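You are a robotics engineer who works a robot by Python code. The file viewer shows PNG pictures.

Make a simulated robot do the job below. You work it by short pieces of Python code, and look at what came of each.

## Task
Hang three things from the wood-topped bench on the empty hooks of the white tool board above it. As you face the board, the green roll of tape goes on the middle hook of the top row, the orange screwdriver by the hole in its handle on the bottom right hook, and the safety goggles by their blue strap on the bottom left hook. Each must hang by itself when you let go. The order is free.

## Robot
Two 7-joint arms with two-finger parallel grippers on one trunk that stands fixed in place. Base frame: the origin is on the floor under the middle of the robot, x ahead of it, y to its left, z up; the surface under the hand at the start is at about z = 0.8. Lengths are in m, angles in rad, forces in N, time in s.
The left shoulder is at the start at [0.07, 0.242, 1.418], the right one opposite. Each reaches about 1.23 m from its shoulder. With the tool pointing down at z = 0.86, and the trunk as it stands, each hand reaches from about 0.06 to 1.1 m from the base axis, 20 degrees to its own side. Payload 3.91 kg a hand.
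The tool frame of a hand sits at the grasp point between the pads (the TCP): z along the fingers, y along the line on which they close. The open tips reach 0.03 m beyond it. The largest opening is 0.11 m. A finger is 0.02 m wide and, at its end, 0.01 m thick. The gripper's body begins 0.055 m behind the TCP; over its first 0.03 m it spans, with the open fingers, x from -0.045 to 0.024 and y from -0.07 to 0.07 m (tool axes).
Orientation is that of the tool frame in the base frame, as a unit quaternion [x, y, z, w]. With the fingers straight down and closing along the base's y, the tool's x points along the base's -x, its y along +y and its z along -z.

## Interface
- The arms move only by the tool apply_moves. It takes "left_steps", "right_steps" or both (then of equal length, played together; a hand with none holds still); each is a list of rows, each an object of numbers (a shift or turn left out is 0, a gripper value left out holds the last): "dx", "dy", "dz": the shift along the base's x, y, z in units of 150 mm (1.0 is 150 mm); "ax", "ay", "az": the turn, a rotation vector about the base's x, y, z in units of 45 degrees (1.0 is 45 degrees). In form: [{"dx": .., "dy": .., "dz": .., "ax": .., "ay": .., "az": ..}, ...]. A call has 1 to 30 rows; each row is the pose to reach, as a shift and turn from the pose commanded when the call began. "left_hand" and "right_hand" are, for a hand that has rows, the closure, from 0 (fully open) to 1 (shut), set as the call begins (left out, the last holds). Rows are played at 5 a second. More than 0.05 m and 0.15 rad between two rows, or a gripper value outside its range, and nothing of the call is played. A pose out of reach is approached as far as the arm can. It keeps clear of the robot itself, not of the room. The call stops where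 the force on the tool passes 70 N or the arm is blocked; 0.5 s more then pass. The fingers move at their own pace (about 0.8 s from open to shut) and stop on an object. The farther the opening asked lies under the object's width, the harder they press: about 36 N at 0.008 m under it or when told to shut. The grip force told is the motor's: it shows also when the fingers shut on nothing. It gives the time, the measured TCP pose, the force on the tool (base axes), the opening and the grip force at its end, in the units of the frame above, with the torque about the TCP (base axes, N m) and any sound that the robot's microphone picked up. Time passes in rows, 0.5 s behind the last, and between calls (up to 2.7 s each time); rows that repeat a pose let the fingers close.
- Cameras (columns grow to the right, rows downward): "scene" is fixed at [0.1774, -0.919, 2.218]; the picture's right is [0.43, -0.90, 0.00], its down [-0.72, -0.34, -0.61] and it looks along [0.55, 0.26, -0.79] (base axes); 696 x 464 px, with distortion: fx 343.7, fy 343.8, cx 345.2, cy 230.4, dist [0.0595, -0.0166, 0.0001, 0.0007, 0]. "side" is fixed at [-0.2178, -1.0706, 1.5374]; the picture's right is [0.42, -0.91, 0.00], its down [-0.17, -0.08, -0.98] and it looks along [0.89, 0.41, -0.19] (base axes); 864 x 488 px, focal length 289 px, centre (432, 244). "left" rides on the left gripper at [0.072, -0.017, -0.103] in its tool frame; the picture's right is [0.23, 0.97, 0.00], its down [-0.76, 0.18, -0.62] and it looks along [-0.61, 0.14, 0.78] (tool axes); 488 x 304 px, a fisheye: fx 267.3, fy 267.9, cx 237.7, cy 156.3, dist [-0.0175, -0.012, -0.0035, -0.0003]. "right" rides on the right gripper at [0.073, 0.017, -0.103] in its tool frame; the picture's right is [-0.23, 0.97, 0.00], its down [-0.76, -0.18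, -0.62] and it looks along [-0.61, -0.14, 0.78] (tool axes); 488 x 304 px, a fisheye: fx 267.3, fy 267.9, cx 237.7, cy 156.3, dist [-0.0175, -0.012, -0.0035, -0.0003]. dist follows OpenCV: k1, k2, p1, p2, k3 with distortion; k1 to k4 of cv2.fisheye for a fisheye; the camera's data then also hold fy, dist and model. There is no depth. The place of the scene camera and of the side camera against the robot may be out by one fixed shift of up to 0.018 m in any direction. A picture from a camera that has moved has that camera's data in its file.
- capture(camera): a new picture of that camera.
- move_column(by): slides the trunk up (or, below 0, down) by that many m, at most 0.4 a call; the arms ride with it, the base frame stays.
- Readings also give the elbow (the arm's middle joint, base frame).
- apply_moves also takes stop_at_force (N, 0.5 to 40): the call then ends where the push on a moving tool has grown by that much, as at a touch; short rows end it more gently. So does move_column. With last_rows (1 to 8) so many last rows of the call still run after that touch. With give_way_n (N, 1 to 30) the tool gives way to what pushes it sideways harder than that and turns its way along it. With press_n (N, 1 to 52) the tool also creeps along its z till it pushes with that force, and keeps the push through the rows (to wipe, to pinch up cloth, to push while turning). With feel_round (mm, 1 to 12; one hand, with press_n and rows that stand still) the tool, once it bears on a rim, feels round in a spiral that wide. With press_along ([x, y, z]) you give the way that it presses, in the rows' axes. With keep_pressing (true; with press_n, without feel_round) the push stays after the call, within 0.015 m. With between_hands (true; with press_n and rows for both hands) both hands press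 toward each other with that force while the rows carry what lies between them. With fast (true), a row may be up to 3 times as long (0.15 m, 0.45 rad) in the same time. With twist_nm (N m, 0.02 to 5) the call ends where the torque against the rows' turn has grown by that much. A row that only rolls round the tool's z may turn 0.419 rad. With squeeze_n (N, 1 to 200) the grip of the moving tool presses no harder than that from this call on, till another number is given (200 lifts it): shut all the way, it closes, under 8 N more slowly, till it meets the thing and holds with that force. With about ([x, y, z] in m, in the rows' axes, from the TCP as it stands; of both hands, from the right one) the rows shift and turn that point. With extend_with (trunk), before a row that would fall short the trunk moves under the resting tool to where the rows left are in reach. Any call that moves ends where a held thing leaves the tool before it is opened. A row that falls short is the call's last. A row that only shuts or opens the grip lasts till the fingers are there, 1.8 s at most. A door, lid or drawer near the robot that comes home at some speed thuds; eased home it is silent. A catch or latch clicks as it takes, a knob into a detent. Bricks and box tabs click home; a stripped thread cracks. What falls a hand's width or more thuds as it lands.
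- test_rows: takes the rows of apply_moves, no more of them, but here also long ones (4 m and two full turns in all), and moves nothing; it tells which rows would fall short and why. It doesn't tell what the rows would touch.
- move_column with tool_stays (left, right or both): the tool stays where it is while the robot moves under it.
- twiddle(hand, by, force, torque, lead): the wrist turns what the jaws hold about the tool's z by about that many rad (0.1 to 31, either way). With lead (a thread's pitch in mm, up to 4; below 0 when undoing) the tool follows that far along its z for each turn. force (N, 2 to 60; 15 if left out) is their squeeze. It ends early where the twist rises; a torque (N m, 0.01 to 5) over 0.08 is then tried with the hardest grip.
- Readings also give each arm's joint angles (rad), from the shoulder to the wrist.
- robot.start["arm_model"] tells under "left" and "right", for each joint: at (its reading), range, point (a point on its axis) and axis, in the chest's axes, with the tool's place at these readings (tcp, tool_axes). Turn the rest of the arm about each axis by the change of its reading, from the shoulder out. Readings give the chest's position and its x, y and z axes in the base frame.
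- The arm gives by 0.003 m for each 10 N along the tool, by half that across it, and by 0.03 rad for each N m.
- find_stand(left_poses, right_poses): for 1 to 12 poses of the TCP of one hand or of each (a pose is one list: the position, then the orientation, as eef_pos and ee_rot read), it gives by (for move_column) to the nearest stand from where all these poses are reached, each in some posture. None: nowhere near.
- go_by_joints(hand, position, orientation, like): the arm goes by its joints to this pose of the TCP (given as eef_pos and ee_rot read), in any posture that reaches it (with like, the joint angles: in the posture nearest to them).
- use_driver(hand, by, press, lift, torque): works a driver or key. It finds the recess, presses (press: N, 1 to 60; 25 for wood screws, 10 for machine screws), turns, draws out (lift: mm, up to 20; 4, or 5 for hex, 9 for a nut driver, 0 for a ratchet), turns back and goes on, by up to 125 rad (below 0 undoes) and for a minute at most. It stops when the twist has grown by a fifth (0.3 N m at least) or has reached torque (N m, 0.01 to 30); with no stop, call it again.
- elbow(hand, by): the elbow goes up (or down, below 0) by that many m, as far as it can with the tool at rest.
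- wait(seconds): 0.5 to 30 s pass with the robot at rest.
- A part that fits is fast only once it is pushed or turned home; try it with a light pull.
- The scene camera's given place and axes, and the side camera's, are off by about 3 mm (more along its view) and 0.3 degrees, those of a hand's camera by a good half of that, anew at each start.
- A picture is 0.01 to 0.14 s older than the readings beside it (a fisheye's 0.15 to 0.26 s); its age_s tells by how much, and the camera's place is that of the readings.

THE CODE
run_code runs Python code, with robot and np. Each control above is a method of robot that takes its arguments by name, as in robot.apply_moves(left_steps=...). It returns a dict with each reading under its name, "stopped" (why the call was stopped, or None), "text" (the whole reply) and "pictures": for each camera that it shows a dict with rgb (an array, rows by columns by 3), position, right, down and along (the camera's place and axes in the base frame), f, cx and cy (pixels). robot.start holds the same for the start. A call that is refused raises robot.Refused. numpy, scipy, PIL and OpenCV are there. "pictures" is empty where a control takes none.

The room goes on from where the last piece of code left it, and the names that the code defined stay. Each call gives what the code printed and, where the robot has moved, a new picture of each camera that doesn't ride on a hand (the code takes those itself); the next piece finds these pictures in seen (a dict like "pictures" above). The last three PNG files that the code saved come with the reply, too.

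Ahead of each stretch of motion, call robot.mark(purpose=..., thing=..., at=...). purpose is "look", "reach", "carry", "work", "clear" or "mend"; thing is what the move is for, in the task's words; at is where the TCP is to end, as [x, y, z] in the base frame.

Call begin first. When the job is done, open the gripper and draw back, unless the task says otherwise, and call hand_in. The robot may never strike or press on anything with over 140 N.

Request:
begin()

```text
The code runs in /workdir/runs/start0.
t: 0.0
left_eef_pos: [0.7977, -0.1029, 1.7758]
left_ee_rot: [-0.001, 1.0, 0.001, 0.0]
left_ft_force: [0.5, -0.1, 0.6]
left_torque: [0.0, 0.0, -0.02]
left_width: 0.1102
left_grasp_force: 0.1
left_joint angles: [2.218, 0.08, -1.534, 0.929, -1.079, 2.002, -2.171]
left_elbow: [0.5013, 0.2485, 1.7477]
right_eef_pos: [0.4181, -0.6264, 1.875]
right_ee_rot: [-0.001, 1.0, 0.001, 0.0]
right_ft_force: [0.9, -0.6, -0.3]
right_torque: [0.0, -0.01, -0.02]
right_width: 0.11
right_grasp_force: 0.0
right_joint angles: [2.429, -0.175, 1.23, 1.461, 0.691, 2.005, 1.492]
right_elbow: [0.4116, -0.1837, 1.8341]
trunk travel left (down, up): [-0.863, 0.077]
chest position: [0.0134, -0.0033, 1.4182]
chest axes: [[1.0, 0.0004, -0.0093], [-0.0004, 1.0, 0.0019], [0.0093, -0.0019, 1.0]]
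at 0 s; pictures: scene, side
```

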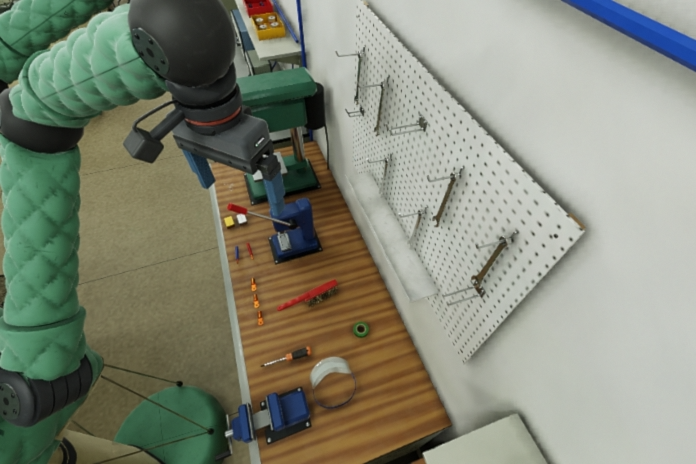

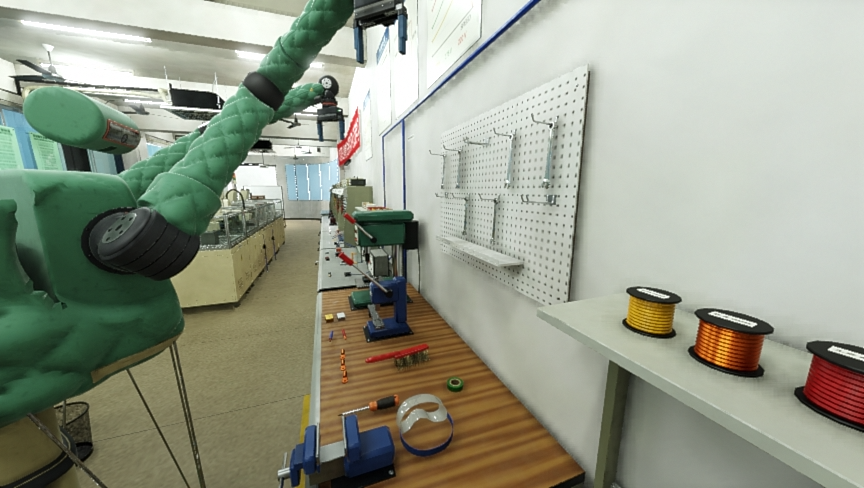

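```python
import cv2, os
from PIL import Image
print(robot.start.keys())
P={}
for c in ['scene','side','left','right']:
    r=robot.capture(camera=c)
    P[c]=r['pictures'][c]
    print(c,{k:(v if k!='rgb' else v.shape) for k,v in P[c].items()})
def save(img,name,scale=1,box=None):
    if box is not None:
        img=img[box[1]:box[3],box[0]:box[2]]
    if scale!=1: img=cv2.resize(img,None,fx=scale,fy=scale,interpolation=cv2.INTER_CUBIC)
    Image.fromarray(img).save(name)
save(P['left']['rgb'],'l.png',2);save(P['right']['rgb'],'r.png',2);save(P['scene']['rgb'],'s.png',2)
print(robot.start['arm_model'])
```

```text
dict_keys(['stopped', 'text', 't', 'left_eef_pos', 'left_ee_rot', 'left_ft_force', 'left_torque', 'left_width', 'left_grasp_force', 'left_joint angles', 'left_elbow', 'right_eef_pos', 'right_ee_rot', 'right_ft_force', 'right_torque', 'right_width', 'right_grasp_force', 'right_joint angles', 'right_elbow', 'trunk travel left (down, up)', 'chest position', 'chest axes', 'pictures', 'arm_model'])
scene {'position': array([ 0.1774, -0.919 ,  2.218 ]), 'right': array([ 0.4295, -0.9031,  0.    ]), 'down': array([-0.716 , -0.3405, -0.6094]), 'along': array([ 0.5503,  0.2617, -0.7929]), 'f': 343.7, 'cx': 345.2, 'cy': 230.4, 'fy': 343.8, 'dist': array([ 0.0595, -0.0166,  0.0001,  0.0007,  0.    ]), 'model': 'radial', 'age_s': 0.104, 'rgb': (464, 696, 3)}
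side {'position': array([-0.2178, -1.0706,  1.5374]), 'right': array([ 0.4212, -0.907 ,  0.    ]), 'down': array([-0.1702, -0.079 , -0.9822]), 'along': array([ 0.8909,  0.4137, -0.1876]), 'f': 289.4, 'cx': 432.0, 'cy': 244.0, 'age_s': 0.101, 'rgb': (488, 864, 3)}
left {'position': array([ 0.7251, -0.1197,  1.8786]), 'right': array([-0.2298,  0.9733,  0.0011]), 'down': array([0.7619, 0.1793, 0.6224]), 'along': array([ 0.6055,  0.1439, -0.7827]), 'f': 267.3, 'cx': 237.7, 'cy': 156.3, 'fy': 267.9, 'dist': array([-0.0175, -0.012 , -0.0035, -0.0003]), 'model': 'fisheye', 'age_s': 0.217, 'rgb': (304, 488, 3)}
right {'position': array([ 0.3477, -0.6105,  1.9795]), 'right': array([2.256e-01, 9.743e-01, 1.000e-04]), 'down': array([ 0.7636, -0.1769,  0.6209]), 'along': array([ 0.6049, -0.14  , -0.7839]), 'f': 267.3, 'cx': 237.7, 'cy': 156.3, 'fy': 267.9, 'dist': array([-0.0175, -0.012 , -0.0035, -0.0003]), 'model': 'fisheye', 'age_s': 0.207, 'rgb': (304, 488, 3)}
{'left': {'at': [2.21814, 0.08098, -1.53484, 0.92764, -1.07826, 2.00119, -2.17154], 'range': [[-1.15192, 2.96706], [-0.40143, 2.56563], [-2.56563, 2.56563], [0.03491, 2.51327], [-2.86234, 2.86234], [-2.00713, 2.00713], [-3.00197, 3.00197]], 'point': [[0.0569, 0.1586, 0.001], [0.0569, 0.2452, 0.0008], [0.185, 0.2585, 0.0995], [0.4854, 0.2526, 0.3327], [0.5889, 0.1577, 0.4175], [0.761, -0.0961, 0.563], [0.762, -0.0963, 0.508]], 'axis': [[0.0, -1.0, 0.0019], [-0.6104, 0.0015, 0.7921], [-0.7895, -0.082, -0.6083], [0.6123, -0.0374, -0.7897], [-0.5071, 0.7478, -0.4286], [0.824, 0.5664, 0.0133], [-0.018, 0.0028, 0.9998]], 'slides': [False, False, False, False, False, False, False], 'tcp': [0.7645, -0.0966, 0.373], 'tool_axes': [[-0.9998, -0.0013, -0.018], [-0.0012, 1.0, -0.0028], [0.018, -0.0028, -0.9998]]}, 'right': {'at': [2.42985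, -0.17541, 1.23081, 1.46136, 0.69115, 2.00591, 1.49226], 'range': [[-1.15192, 2.96706], [-0.40143, 2.56563], [-2.56563, 2.56563], [0.03491, 2.51327], [-2.86234, 2.86234], [-2.00713, 2.00713], [-3.00197, 3.00197]], 'point': [[0.0569, -0.1532, 0.0016], [0.0569, -0.2398, 0.0017], [0.1601, -0.2113, 0.1236], [0.3954, -0.1791, 0.4207], [0.4071, -0.3131, 0.5146], [0.3806, -0.6196, 0.6581], [0.3816, -0.6198, 0.6031]], 'axis': [[0.0, -1.0, 0.0019], [0.7632, -0.0012, -0.6461], [0.6362, 0.1758, 0.7512], [0.7571, -0.3295, -0.5641], [-0.0779, -0.9029, 0.4228], [0.9968, -0.0778, 0.0175], [0.0174, -0.0028, -0.9998]], 'slides': [False, False, False, False, False, False, False], 'tcp': [0.3839, -0.6201, 0.4681], 'tool_axes': [[-0.9998, -0.0006, -0.0174], [-0.0005, 1.0, -0.0028], [0.0174, -0.0028, -0.9998]]}}
at 0 s; pictures: l.png, r.png, s.png
```

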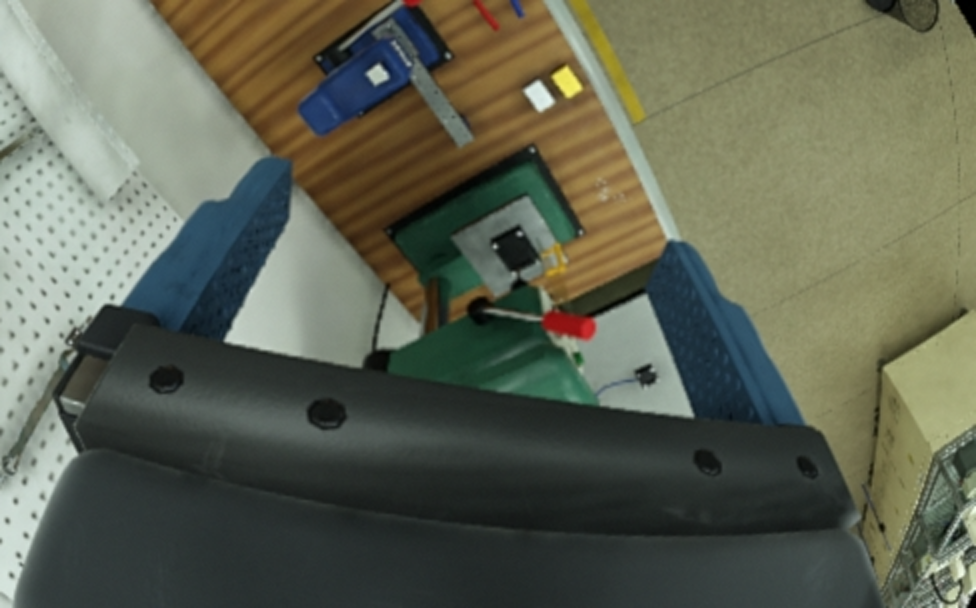

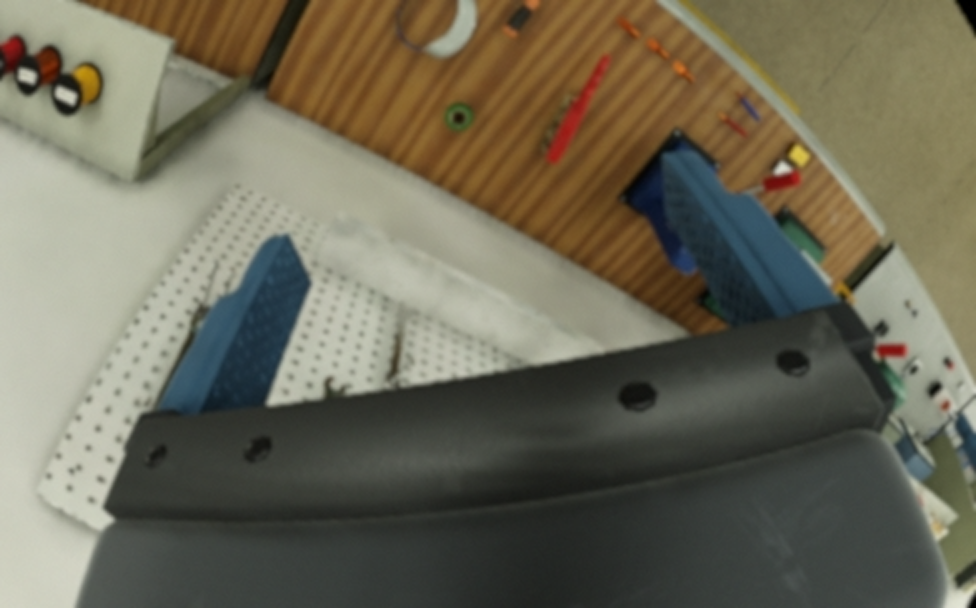

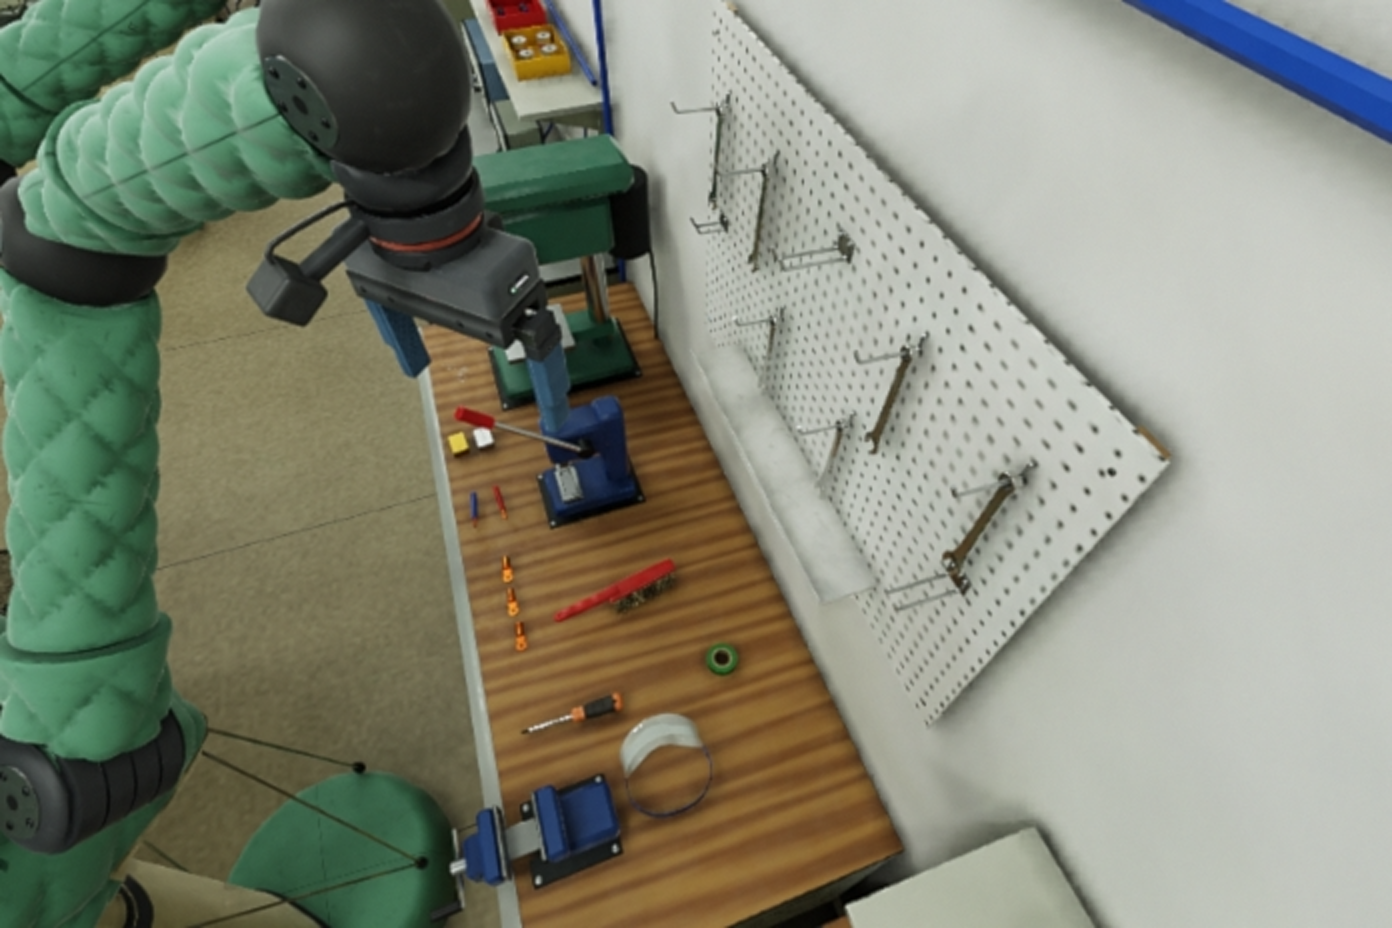

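```python
from scipy.spatial.transform import Rotation as Rot
def ray(p,u,v):
    fx=p['f'];fy=p.get('fy',fx)
    K=np.array([[fx,0,p['cx']],[0,fy,p['cy']],[0,0,1.]])
    pt=np.array([[[u,v]]],float)
    m=p.get('model')
    if m=='fisheye': x,y=cv2.fisheye.undistortPoints(pt,K,np.array(p['dist'],float))[0,0]
    elif m=='radial': x,y=cv2.undistortPoints(pt,K,np.array(p['dist'],float))[0,0]
    else: x,y=(u-p['cx'])/fx,(v-p['cy'])/fy
    d=x*np.array(p['right'])+y*np.array(p['down'])+np.array(p['along'])
    return np.array(p['position'],float),d/np.linalg.norm(d)
def proj(p,X):
    X=np.atleast_2d(X).astype(float)-p['position']
    c=np.stack([X@p['right'],X@p['down'],X@p['along']],1)
    fx=p['f'];fy=p.get('fy',fx)
    K=np.array([[fx,0,p['cx']],[0,fy,p['cy']],[0,0,1.]])
    m=p.get('model')
    if m=='fisheye':
        r=np.hypot(c[:,0],c[:,1]);th=np.arctan2(r,c[:,2]);k=p['dist']
        td=th*(1+k[0]*th**2+k[1]*th**4+k[2]*th**6+k[3]*th**8)
        s=td/np.maximum(r,1e-12)
        o=np.stack([fx*c[:,0]*s+p['cx'],fy*c[:,1]*s+p['cy']],1)
    else:
        o=cv2.projectPoints(c,np.zeros(3),np.zeros(3),K,np.array(p['dist'],float) if m else np.zeros(5))[0][:,0]
    return o if len(o)>1 else o[0]
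def tri(*obs):
    A=np.zeros((3,3));b=np.zeros(3);R=[]
    for p,u,v in obs:
        o,d=ray(p,u,v);M=np.eye(3)-np.outer(d,d);A+=M;b+=M@o;R.append((o,d))
    X=np.linalg.solve(A,b)
    return X,[round(float(np.linalg.norm(np.cross(X-o,d))),4) for o,d in R]
def onz(p,u,v,z):
    o,d=ray(p,u,v);return o+d*(z-o[2])/d[2]
def crop(p,box,scale,name,grid=10,pts=None):
    img=p['rgb'] if isinstance(p,dict) else p
    x0,y0,x1,y1=box
    im=cv2.resize(img[y0:y1,x0:x1],None,fx=scale,fy=scale,interpolation=cv2.INTER_CUBIC).copy()
    for x in range((x0+grid-1)//grid*grid,x1,grid):
        X=int((x-x0+.5)*scale);cv2.line(im,(X,0),(X,8),(255,0,0),1);cv2.putText(im,str(x),(X-10,20),0,0.35,(255,0,0),1)
    for y in range((y0+grid-1)//grid*grid,y1,grid):
        Y=int((y-y0+.5)*scale);cv2.line(im,(0,Y),(8,Y),(255,0,0),1);cv2.putText(im,str(y),(10,Y+4),0,0.35,(255,0,0),1)
    if pts is not None:
        for u,v in np.atleast_2d(pts):
            cv2.circle(im,(int((u-x0+.5)*scale),int((v-y0+.5)*scale)),2,(255,0,255),-1)
    Image.fromarray(im).save(name)
np.set_printoptions(precision=4,suppress=True)
crop(P['scene'],(320,30,540,320),4,'a.png',20)
crop(P['side'],(415,90,595,280),6,'b.png',20)
crop(P['scene'],(240,300,400,430),7,'c.png',20)
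```

```text
at 0 s; pictures: a.png, b.png, c.png
```

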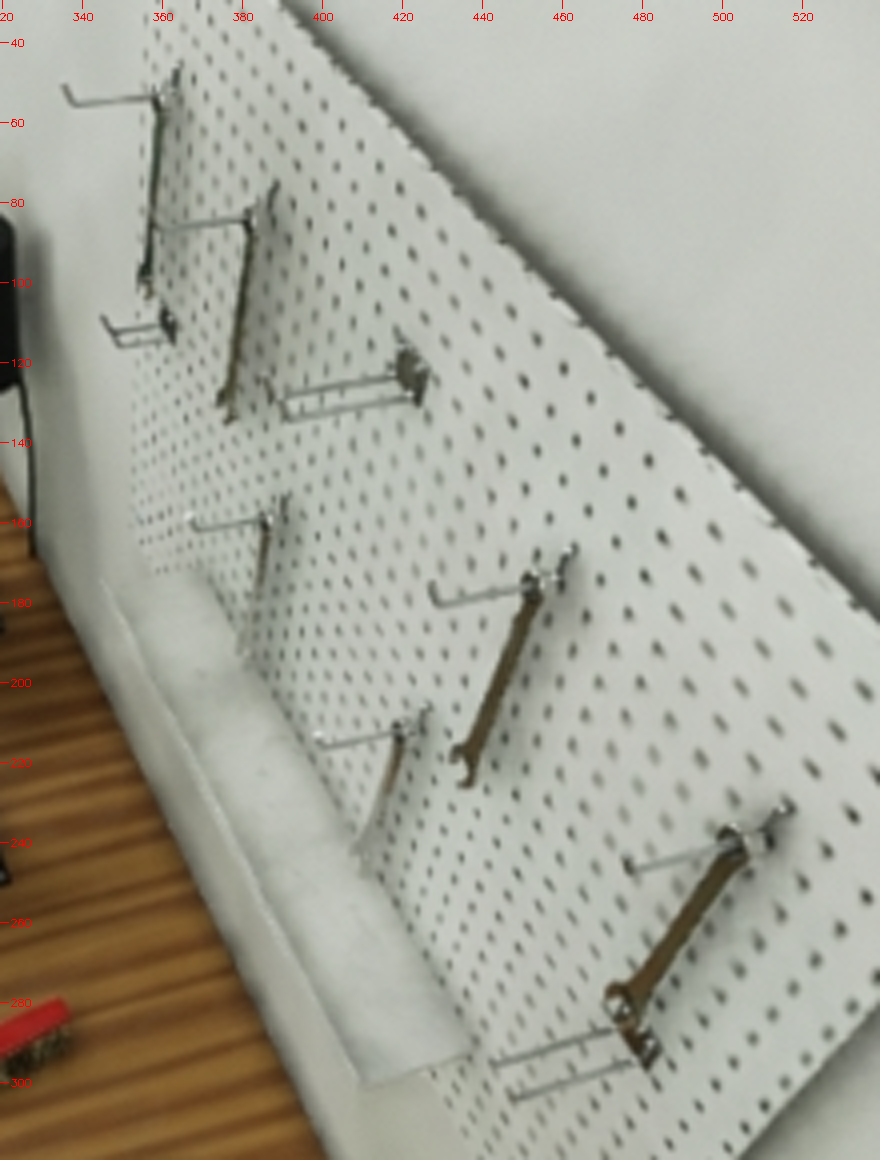

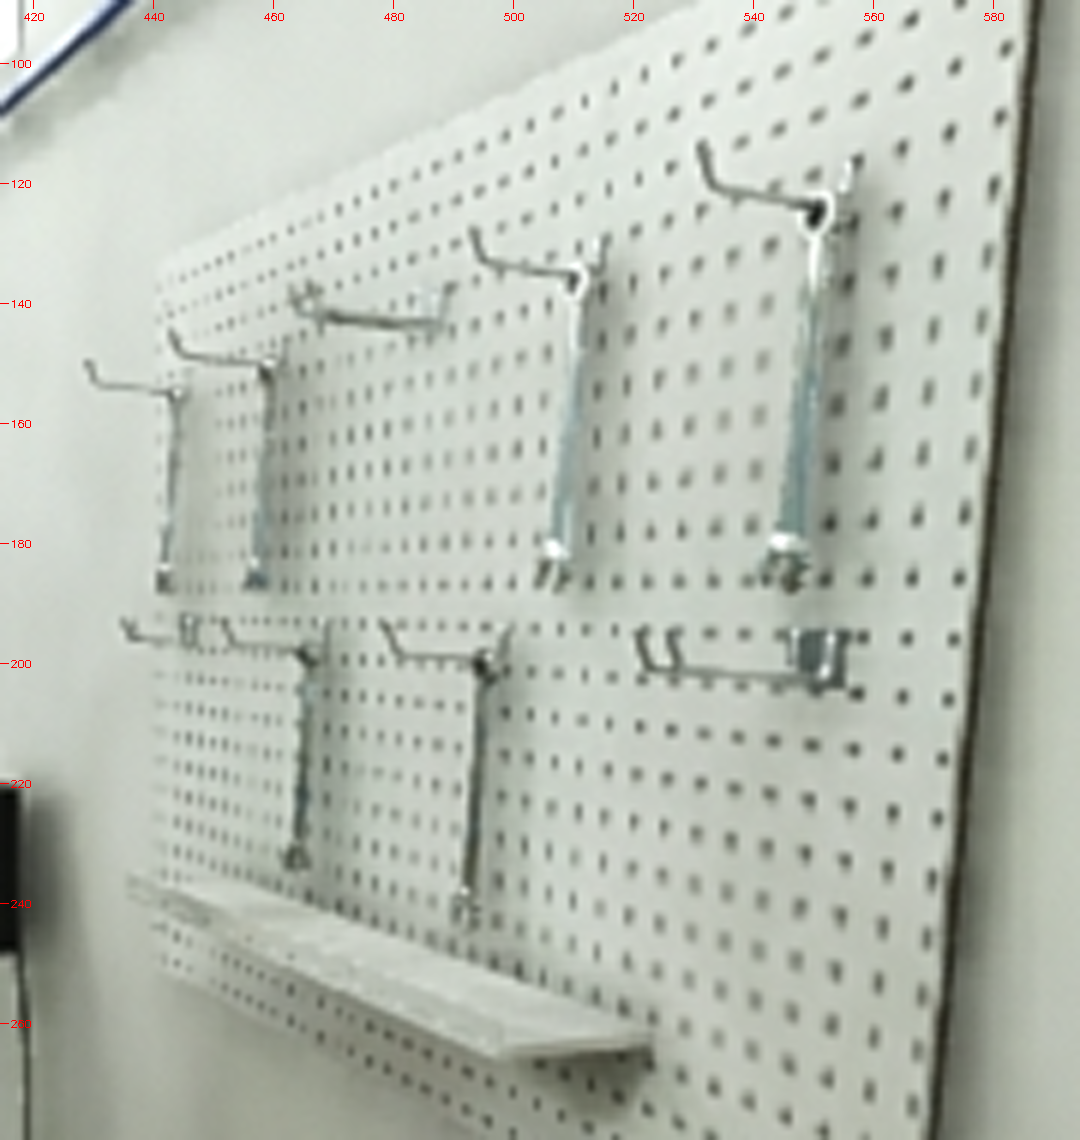

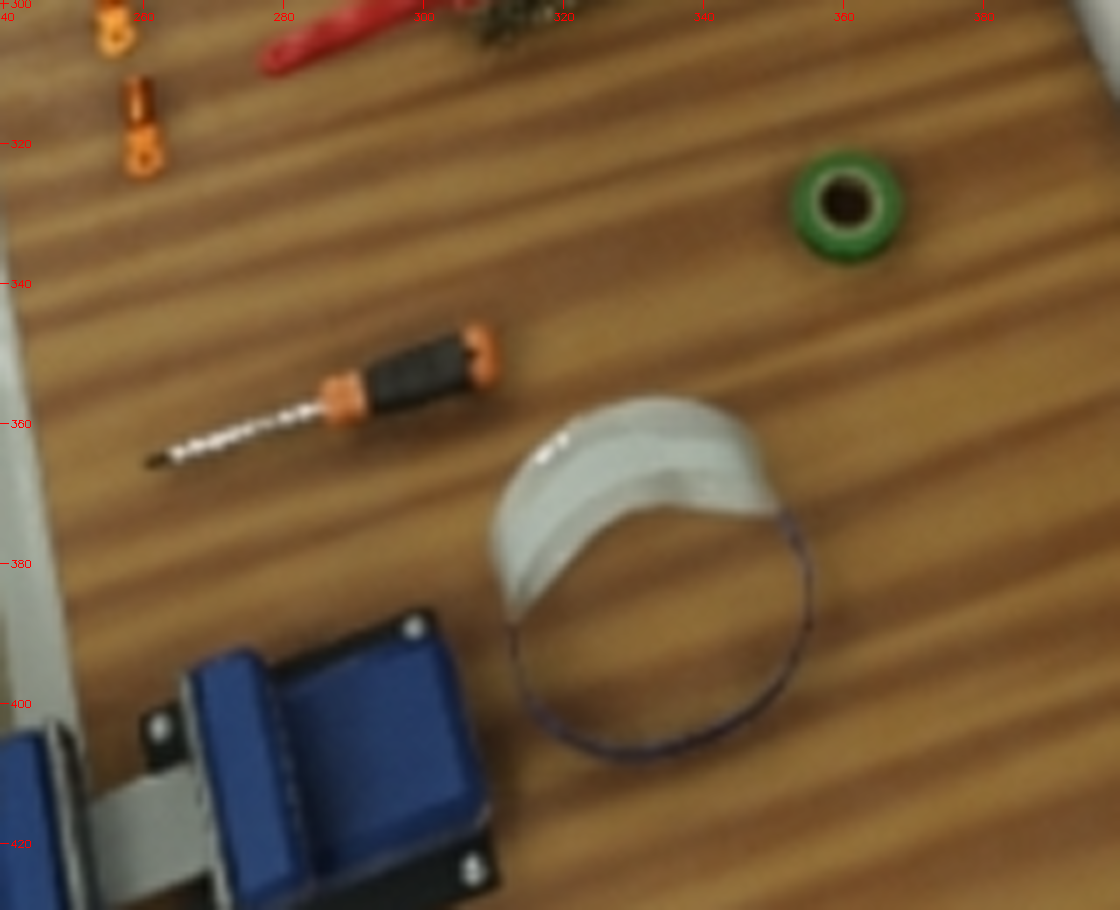

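```python
S,D,L0,R0=P['scene'],P['side'],P['left'],P['right']
pairs={'top1 tip':((335.5,50.8),(429.2,150)),'top1 bend':((338,55.3),(430.5,153.5)),
'top4 tip':((427.8,175.5),(493.4,127.8)),'top4 bend':((429.3,180.4),(495.2,133)),
'top5 bend':((476.7,246.7),(533.2,120.7)),'top5 ring':((503,241),(550,124.5)),
'board TR':((584.5,231),(588,66)),'board BR':((463.8,362),(567,310)),
'br near bend':((447.8,303.8),(527.7,201)),'br far bend':((443,295.5),(522.6,200.8)),
'mid near bend':((391.5,134.3),(467.5,142)),'mid far bend':((388,128.7),(464.7,142.3)),
'bl near bend':((349,115.5),(436.8,196)),
'shelf corner':((410.5,300.5),(497,265)),
'tape':((360.5,328.3),(455.3,382)),'sd tip':((260.5,365.5),(339,414.5)),'sd end':((310.5,350),(398,400.5)),'bench corner':((451,425),(585,473))}
T={}
for k,(a,b) in pairs.items():
    T[k],e=tri((S,*a),(D,*b));print(k,T[k],e)
crop(D,(325,360,485,470),7,'a.png',20)
crop(R0,(180,0,310,90),8,'b.png',20)
crop(D,(505,180,565,215),16,'c.png',10)
```

```text
top1 tip [ 1.1139 -0.4394  1.723 ] [0.002, 0.002]
top1 bend [ 1.1221 -0.4429  1.7072] [0.0024, 0.0024]
top4 tip [ 0.7221 -0.8459  1.7229] [0.0021, 0.0021]
top4 bend [ 0.7259 -0.8512  1.7078] [0.0019, 0.0019]
top5 bend [ 0.5991 -0.9769  1.7076] [0.0021, 0.0021]
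top5 ring [ 0.6363 -1.0161  1.7024] [0.0033, 0.0033]
board TR [ 0.6007 -1.0923  1.8176] [0.004, 0.004]
board BR [ 0.5942 -1.0903  1.2184] [0.0016, 0.0016]
br near bend [ 0.583  -0.9772  1.5061] [0.0018, 0.0018]
br far bend [ 0.5985 -0.9622  1.5058] [0.0019, 0.0019]
mid near bend [ 0.8408 -0.7236  1.7048] [0.0017, 0.0017]
mid far bend [ 0.8548 -0.7086  1.7067] [0.0021, 0.0021]
bl near bend [ 1.1382 -0.4722  1.5012] [0.0041, 0.0041]
shelf corner [ 0.6603 -0.8919  1.3047] [0.0055, 0.0055]
tape [ 0.7093 -0.7374  0.8165] [0.0002, 0.0002]
sd tip [ 0.4078 -0.4403  0.8053] [0.0011, 0.0011]
sd end [ 0.5417 -0.5883  0.8095] [0.0014, 0.0014]
bench corner [ 0.5329 -1.1689  0.7975] [0.0001, 0.0001]
at 0 s; pictures: a.png, b.png, c.png
```

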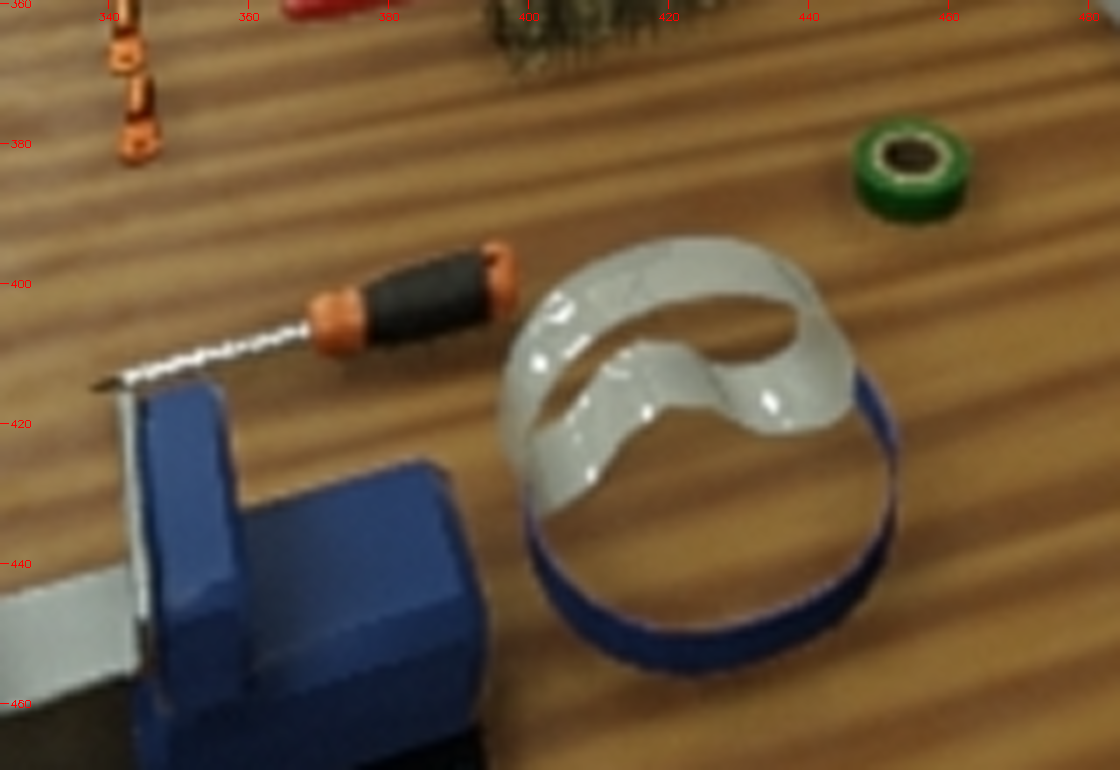

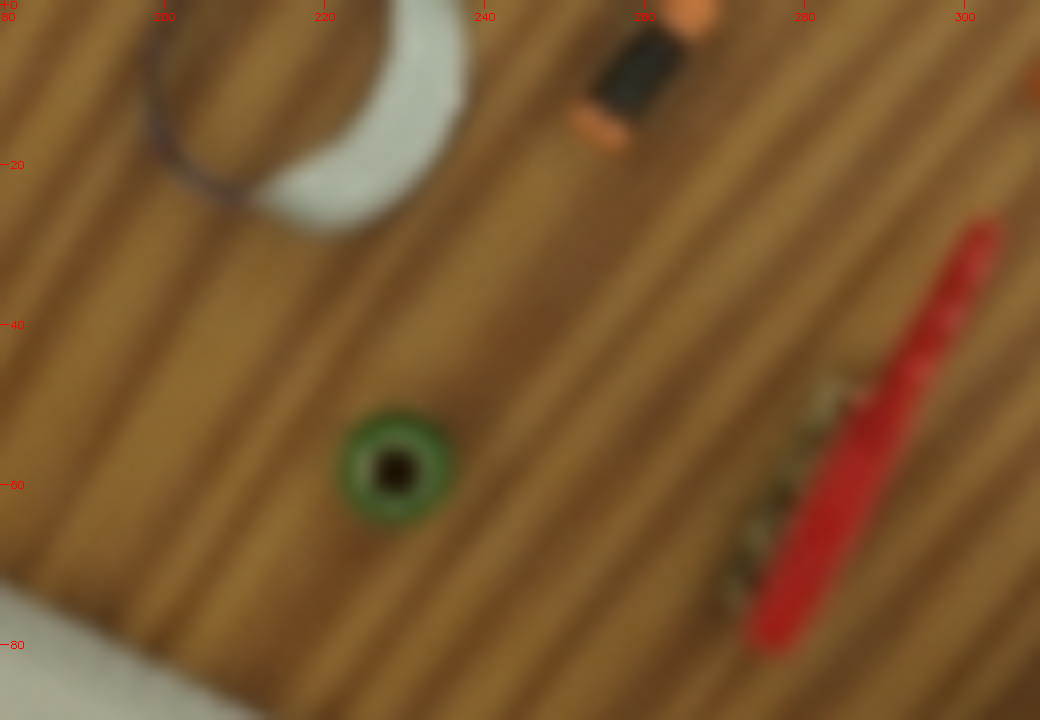

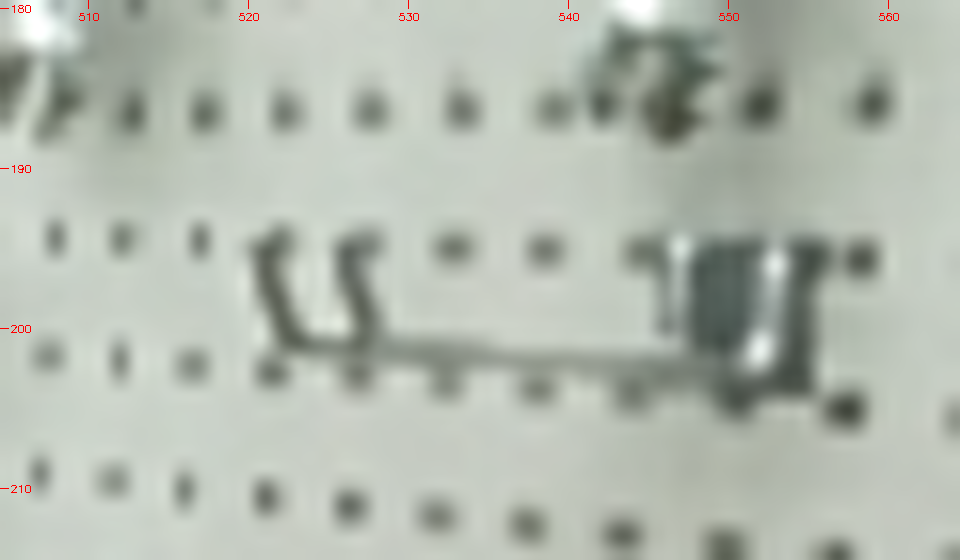

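```python
from scipy.optimize import least_squares
ang=np.deg2rad(45.6)
U=np.array([np.cos(ang),np.sin(ang),0]);N=np.array([np.sin(ang),-np.cos(ang),0]);Z=np.array([0,0,1.])
B=np.stack([N,U,Z],1)   # board frame: n into the board, u to the left, z up
def W(n,u,z): return B@np.array([n,u,z])
def toB(X): return np.asarray(X)@B
for k in T: print(k,toB(T[k]))
am=robot.start['arm_model']
def fk(q,hand='right',rd=robot.start):
    m=am[hand];R=np.eye(3);t=np.zeros(3);pts=[]
    for i in range(7):
        a=np.array(m['axis'][i]);a=a/np.linalg.norm(a);p=np.array(m['point'][i])
        pts.append(R@p+t)
        Ri=Rot.from_rotvec(a*(q[i]-m['at'][i])).as_matrix()
        t=t+R@(p-Ri@p);R=R@Ri
    C=np.array(rd['chest axes']).T;c=np.array(rd['chest position'])
    return C@(R@np.array(m['tcp'])+t)+c, C@R@np.array(m['tool_axes']).T, np.array(pts)@C.T+c
q0=np.array(robot.start['right_joint angles'])
print(fk(q0))
def Rtool(tilt,roll=0,yaw=0):
    # tilt: degrees below level (90 = straight down); roll 0: camera below / toward robot, 180: camera on top; yaw about z
    t=np.deg2rad(tilt)
    z=N*np.cos(t)-Z*np.sin(t);y=U;x=np.cross(y,z)
    R=np.stack([x,y,z],1)@Rot.from_euler('z',roll,degrees=True).as_matrix()
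    return Rot.from_euler('z',yaw,degrees=True).as_matrix()@R
rng=np.array(am['right']['range'])
def ik(p,R,qi):
    def f(q):
        P_,R_,_=fk(q);return np.r_[(P_-p)*10,Rot.from_matrix(R_@R.T).as_rotvec()*3,0.03*(q-qi)]
    r=least_squares(f,np.clip(qi,rng[:,0]+1e-3,rng[:,1]-1e-3),bounds=(rng[:,0],rng[:,1]));return r.x,np.linalg.norm(r.fun[:6])
print('strap back top',toB(tri((S,332,406.5),(D,430,449))[0]))
for z in [0.80,0.815,0.83,0.845,0.86]:
    a=np.array([toB(onz(S,*uv,z)) for uv in [(313,393),(318,402),(331,406.5),(347,401),(355,386)]])
    b=np.array([toB(onz(D,*uv,z)) for uv in [(400.5,430),(408,443),(424,449.5),(444,442),(452.5,427)]])
    print(z,a[:,:2].round(3).tolist(),b[:,:2].round(3).tolist())
print(toB(tri((S,360.5,328.3),(D,455.3,382),(R0,228.8,58.2))[0]),toB(onz(R0,228.8,58.2,0.8165)))
```

```text
top1 tip [1.1033 0.4654 1.723 ]
top1 bend [1.1116 0.4686 1.7072]
top4 tip [ 1.1078 -0.0992  1.7229]
top4 bend [ 1.1142 -0.1002  1.7078]
top5 bend [ 1.1116 -0.2788  1.7076]
top5 ring [ 1.1655 -0.2808  1.7024]
board TR [ 1.1934 -0.3601  1.8176]
board BR [ 1.1874 -0.3633  1.2184]
br near bend [ 1.1003 -0.2903  1.5061]
br far bend [ 1.1008 -0.2688  1.5058]
mid near bend [1.1071 0.0713 1.7048]
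mid far bend [1.1066 0.0918 1.7067]
bl near bend [1.1436 0.4589 1.5012]
shelf corner [ 1.0958 -0.1752  1.3047]
tape [ 1.0227 -0.0306  0.8165]
sd tip [ 0.5994 -0.0293  0.8053]
sd end [ 0.7986 -0.0413  0.8095]
bench corner [ 1.1986 -0.4623  0.7975]
(array([ 0.402 , -0.6245,  1.8815]), array([[-1.    , -0.0005,  0.0071],
       [-0.0005,  1.    , -0.0023],
       [-0.0071, -0.0023, -1.    ]]), array([[ 0.0704, -0.1565,  1.419 ],
       [ 0.0704, -0.2431,  1.4189],
       [ 0.1748, -0.2148,  1.5398],
       [ 0.4131, -0.1833,  1.8346],
       [ 0.4257, -0.3174,  1.9282],
       [ 0.4006, -0.6241,  2.0716],
       [ 0.401 , -0.6243,  2.0165]]))
strap back top [ 0.8231 -0.2707  0.8246]
0.8 [[0.764, -0.195], [0.772, -0.231], [0.813, -0.262], [0.875, -0.265], [0.922, -0.227]] [[0.776, -0.157], [0.785, -0.21], [0.822, -0.247], [0.886, -0.245], [0.932, -0.203]]
0.815 [[0.764, -0.199], [0.772, -0.234], [0.813, -0.264], [0.874, -0.268], [0.92, -0.231]] [[0.772, -0.172], [0.781, -0.225], [0.817, -0.261], [0.88, -0.258], [0.925, -0.218]]
0.83 [[0.764, -0.202], [0.772, -0.237], [0.812, -0.267], [0.873, -0.271], [0.918, -0.234]] [[0.768, -0.188], [0.777, -0.239], [0.813, -0.275], [0.874, -0.272], [0.918, -0.232]]
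0.845 [[0.764, -0.206], [0.772, -0.24], [0.812, -0.27], [0.872, -0.273], [0.917, -0.237]] [[0.765, -0.203], [0.773, -0.253], [0.808, -0.288], [0.868, -0.286], [0.911, -0.247]]
0.86 [[0.764, -0.209], [0.772, -0.244], [0.811, -0.273], [0.87, -0.276], [0.915, -0.24]] [[0.761, -0.219], [0.769, -0.268], [0.803, -0.302], [0.862, -0.299], [0.905, -0.262]]
[ 1.0156 -0.0361  0.8211] [ 1.0063 -0.0378  0.8165]
at 0 s; pictures: none, as the robot has not moved
```

```python
st=robot.start
def tips(rd,h):
    p=np.array(rd[h+'_eef_pos']);R=Rot.from_quat(rd[h+'_ee_rot']).as_matrix();w=rd[h+'_width']
    return np.array([p+R@np.array([x,s*(w/2+t),0.03]) for s in(1,-1) for x in(-.007,.007) for t in(0,0.008)])
crop(S,(165,110,305,230),8,'a.png',10,proj(S,tips(st,'right')))
crop(D,(305,0,425,160),7,'b.png',10,proj(D,np.r_[tips(st,'right'),tips(st,'left')]))
for nm,s,d,l,r in [('yellow',(228.8,220.3),(328.5,316),(283,40),(399,77))]:
    X,e=tri((S,*s),(D,*d));print(toB(X),e,toB(onz(L0,*l,X[2])),toB(onz(R0,*r,X[2])))
r=robot.capture(camera='right');print(r['text']);print(r['pictures']['right']['position'])
```

```text
[0.5897 0.7511 0.8172] [0.003, 0.003] [0.5813 0.731  0.8172] [0.5765 0.7297 0.8172]
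taken
[ 0.3477 -0.6105  1.9795]
at 0 s; pictures: a.png, b.png
```

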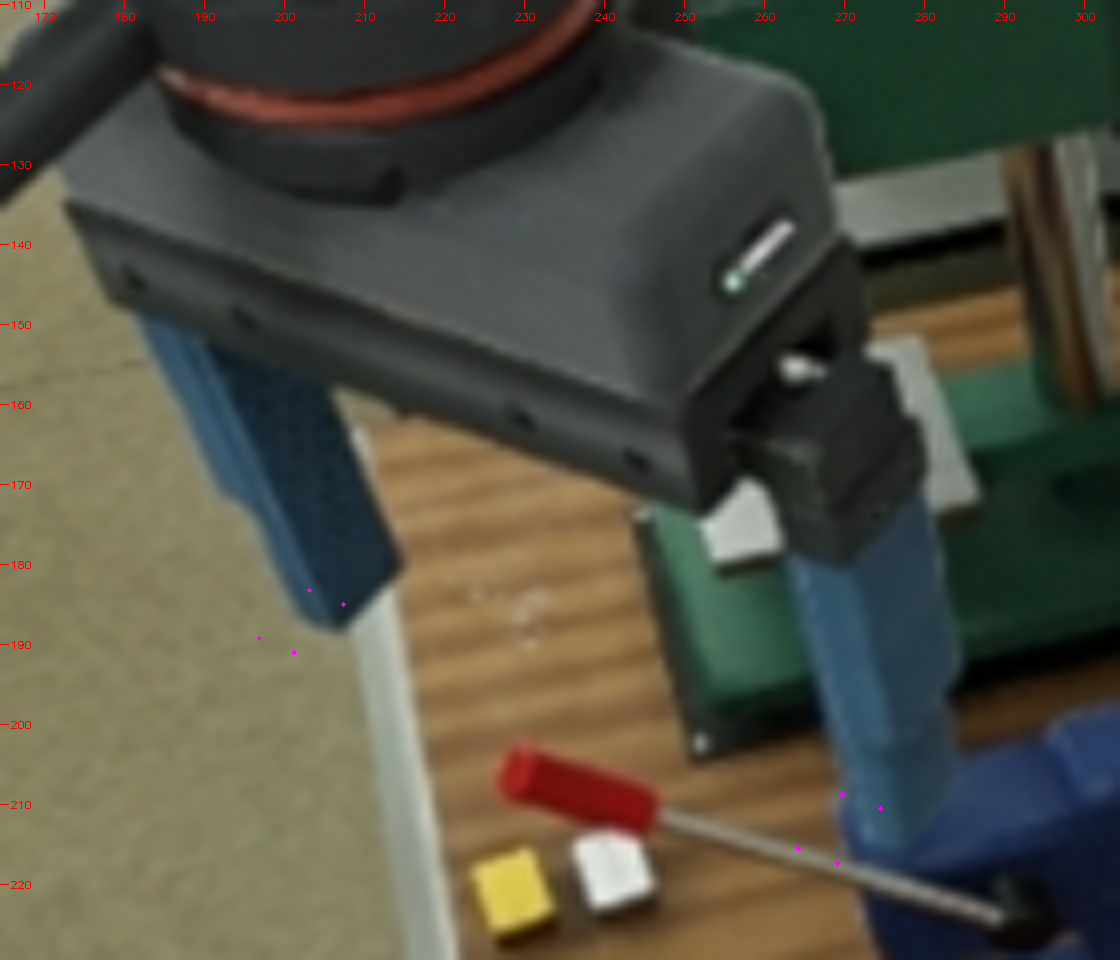

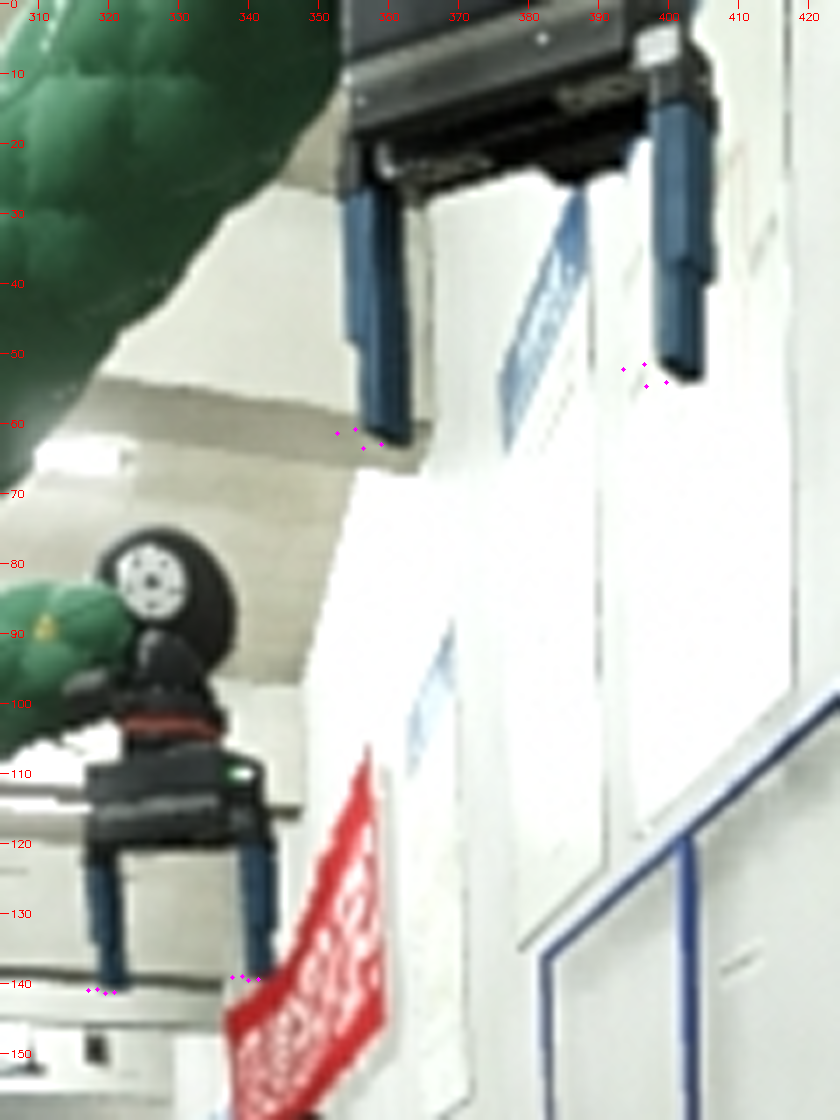

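```python
tp=tips(st,'right');c1=tp[:4].mean(0);c2=tp[4:].mean(0)
for c,s,d in [(c1,(208,183.7),(359.6,61.7)),(c2,(276,210.5),(401.7,52.3))]:
    X,e=tri((S,*s),(D,*d));print(toB(X-c),e)
from scipy.spatial.transform import Slerp
from scipy.interpolate import CubicSpline, PchipInterpolator
last=st
cmd={'p':np.array(st['right_eef_pos']),'R':Rot.from_quat(st['right_ee_rot']).as_matrix()}
def rows_from(poses,c=None):
    c=c or cmd
    out=[]
    for p,R in poses:
        d=(p-c['p'])/0.15;a=Rot.from_matrix(R@c['R'].T).as_rotvec()/(np.pi/4)
        out.append(dict(dx=float(d[0]),dy=float(d[1]),dz=float(d[2]),ax=float(a[0]),ay=float(a[1]),az=float(a[2])))
    return out
def path(way,vp=0.04,vr=0.12,nmin=2,c=None,ease=True):
    c=c or cmd
    way=[(c['p'],c['R'])]+list(way)
    L=[max(np.linalg.norm(b[0]-a[0])/vp,Rot.from_matrix(b[1]@a[1].T).magnitude()/vr,1e-6) for a,b in zip(way,way[1:])]
    s=np.r_[0,np.cumsum(L)]
    sp=PchipInterpolator(s,np.array([toB(w[0]) for w in way]));sl=Slerp(s,Rot.from_matrix([w[1] for w in way]))
    n=max(nmin,int(np.ceil(s[-1]+(2 if ease else 0))))
    v=np.ones(n)
    if ease and n>=4: v[0]=v[-1]=.33;v[1]=v[-2]=.7
    t=np.minimum(np.cumsum(v)/v.sum()*s[-1],s[-1])
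    return [(B@sp(x),sl(x).as_matrix()) for x in t]
def steps(poses,c=None):
    c=c or cmd
    w=[(c['p'],c['R'])]+poses
    return len(poses),max(np.linalg.norm(b[0]-a[0]) for a,b in zip(w,w[1:])),max(Rot.from_matrix(b[1]@a[1].T).magnitude() for a,b in zip(w,w[1:]))
for roll in (0,180):
    w=[(W(.75,-.1,1.2),Rtool(90,roll)),(W(1.008,-.037,.83),Rtool(90,roll)),(W(.95,-.037,1.0),Rtool(80,roll)),(W(.95,.075,1.7),Rtool(30,roll)),(W(1.09,.075,1.72),Rtool(45,roll)),(W(1.11,.075,1.71),Rtool(0,roll)),(W(.95,.075,1.7),Rtool(10,roll)),
       (W(.76,-.045,.83),Rtool(90,roll)),(W(1.05,-.29,1.55),Rtool(65,roll)),(W(1.1,-.29,1.5),Rtool(0,roll))]
    print(roll,robot.test_rows(right_steps=rows_from(w))['text'])
```

```text
[0.0094 0.0012 0.003 ] [0.0, 0.0]
[ 0.0106 -0.0015  0.003 ] [0.001, 0.001]
Traceback (most recent call last):
  File "code6", line 34, in <module>
    print(roll,robot.test_rows(right_steps=rows_from(w))['text'])
               ~~~~~~~~~~~~~~~^^^^^^^^^^^^^^^^^^^^^^^^^^
Refused: row 9 goes too far
at 0 s; pictures: scene, side
```

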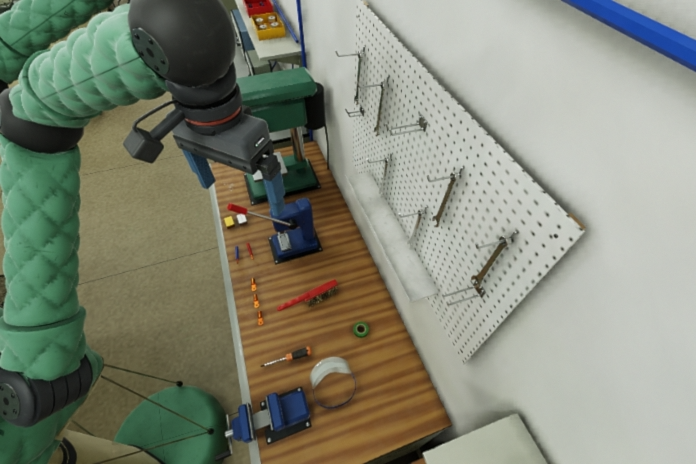

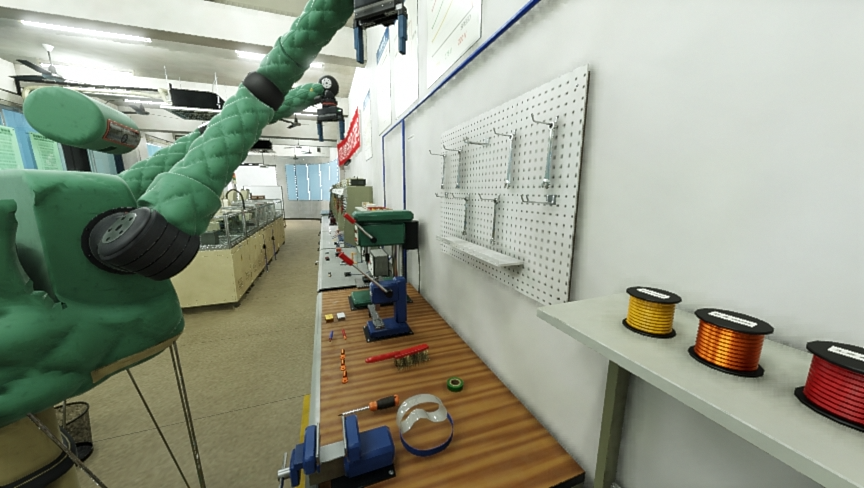

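```python
SH=W(0.010,0,0.003)
def fix(p):
    p=dict(p);p['position']=np.array(p['position'])-SH;return p
Sf,Df=fix(S),fix(D)
for roll in (0,179,-179,90,-90):
    w=[(W(.75,-.1,1.2),Rtool(90,roll/2)),(W(1.008,-.037,.83),Rtool(90,roll)),(W(.95,-.037,1.0),Rtool(80,roll)),(W(.95,.075,1.7),Rtool(30,roll)),(W(1.09,.075,1.72),Rtool(45,roll)),(W(1.11,.075,1.71),Rtool(0,roll))]
    print(roll,'tape',robot.test_rows(right_steps=rows_from(w))['text'])
    w=[(W(.75,-.1,1.2),Rtool(90,roll/2)),(W(.76,-.045,.83),Rtool(90,roll)),(W(1.05,-.29,1.55),Rtool(65,roll)),(W(1.1,-.29,1.5),Rtool(0,roll))]
    print(roll,'sd',robot.test_rows(right_steps=rows_from(w))['text'])
def simq(way,q,c=None):
    c=c or cmd
    for wp in way:
        for p,R in path([wp],c=c,vp=.08,vr=.25,ease=False):
            q,e=ik(p,R,q)
        c={'p':wp[0],'R':wp[1]};print(q.round(2),round(e,3),'elbow',toB(fk(q)[2][3]).round(2))
    return q
for roll in (0,179,-179):
    print(roll)
    simq([(W(.75,-.1,1.2),Rtool(90,roll/2)),(W(1.008,-.037,.83),Rtool(90,roll)),(W(1.09,.075,1.72),Rtool(45,roll)),(W(1.11,.075,1.71),Rtool(0,roll)),(W(.76,-.045,.83),Rtool(90,roll)),(W(1.05,-.29,1.55),Rtool(65,roll)),(W(1.1,-.29,1.5),Rtool(0,roll))],q0)
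```

```text
0 tape every row is in reach
0 sd every row is in reach
179 tape right hand would fall short: row 1, 2 (row 1: joint 6, 7 at its end (1 is at the shoulder); short by 0.142 m and 0.489 rad; another posture of the arm reaches the last pose; with extend_with the robot looks for a place from which the rows are in reach)
179 sd right hand would fall short: row 1, 2 (row 1: joint 6, 7 at its end (1 is at the shoulder); short by 0.142 m and 0.489 rad; another posture of the arm reaches the last pose; with extend_with the robot looks for a place from which the rows are in reach)
-179 tape every row is in reach
-179 sd every row is in reach
90 tape right hand would fall short: row 2, 3, 4, 5, 6 (row 2: joint 7 at its end (1 is at the shoulder); short by 0.369 m and 0.646 rad; another posture of the arm reaches the last pose; with extend_with the robot looks for a place from which the rows are in reach)
90 sd right hand would fall short: row 2, 3, 4 (row 2: joint 7 at its end (1 is at the shoulder); short by 0.263 m and 0.559 rad; another posture of the arm reaches the last pose; with extend_with the robot looks for a place from which the rows are in reach)
-90 tape every row is in reach
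-90 sd every row is in reach
0
[ 1.66 -0.3   1.71  2.22  1.57  1.43  2.  ] 0.0 elbow [0.51 0.33 1.46]
[1.25 0.03 1.94 1.25 1.79 1.14 2.53] 0.0 elbow [0.62 0.19 1.24]
[ 2.   -0.16  1.33  1.29  1.57  1.26  2.68] 0.0 elbow [0.53 0.25 1.65]
[ 1.72 -0.25  1.21  1.59  2.49  0.72  2.19] 0.0 elbow [0.53 0.31 1.51]
[ 0.75 -0.39  1.48  1.88  2.36  1.57  2.47] 0.0 elbow [0.35 0.25 1.05]
[1.54 0.41 0.93 1.46 2.1  1.96 2.3 ] 0.0 elbow [0.74 0.04 1.43]
[2.19 0.22 1.86 1.78 2.86 1.06 1.02] 0.006 elbow [0.63 0.07 1.71]
179
[ 2.82  0.55  2.57  2.22  2.49 -0.41  2.2 ] 0.002 elbow [ 0.55 -0.22  1.84]
[ 2.97  1.64  2.57  1.52  2.35 -0.4   3.  ] 2.438 elbow [ 0.61 -0.49  1.36]
[ 2.8   0.21  2.57  1.34  2.86 -0.6   3.  ] 1.648 elbow [ 0.46 -0.07  1.9 ]
[2.85 0.28 2.57 1.64 2.86 0.49 3.  ] 1.39 elbow [ 0.47 -0.12  1.9 ]
[2.55 1.2  2.57 2.06 2.86 0.08 2.95] 1.827 elbow [ 0.67 -0.4   1.55]
[ 2.97  0.54  2.36  1.41  2.86 -0.81  3.  ] 0.38 elbow [ 0.51 -0.27  1.86]
[2.97 0.66 2.32 1.77 2.86 0.79 3.  ] 0.122 elbow [ 0.54 -0.31  1.82]
-179
[ 1.93 -0.23  1.95  2.22  1.44  1.13  0.46] 0.0 elbow [0.52 0.29 1.6 ]
[ 1.39  0.1   2.16  1.25  1.58  0.97 -0.62] 0.0 elbow [0.65 0.18 1.3 ]
[ 2.15 -0.18  1.57  1.29  1.36  1.1  -0.42] 0.0 elbow [0.5  0.23 1.71]
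[ 1.86 -0.28  1.39  1.59  2.5   0.63 -1.12] 0.0 elbow [0.5  0.31 1.58]
[ 0.75 -0.39  1.48  1.88  2.36  1.57 -0.65] 0.0 elbow [0.35 0.25 1.05]
[ 1.54  0.41  0.93  1.46  2.1   1.96 -0.83] 0.0 elbow [0.74 0.04 1.43]
[ 2.19  0.22  1.86  1.78  2.86  1.06 -2.11] 0.006 elbow [0.63 0.07 1.71]
at 0 s; pictures: scene, side
```

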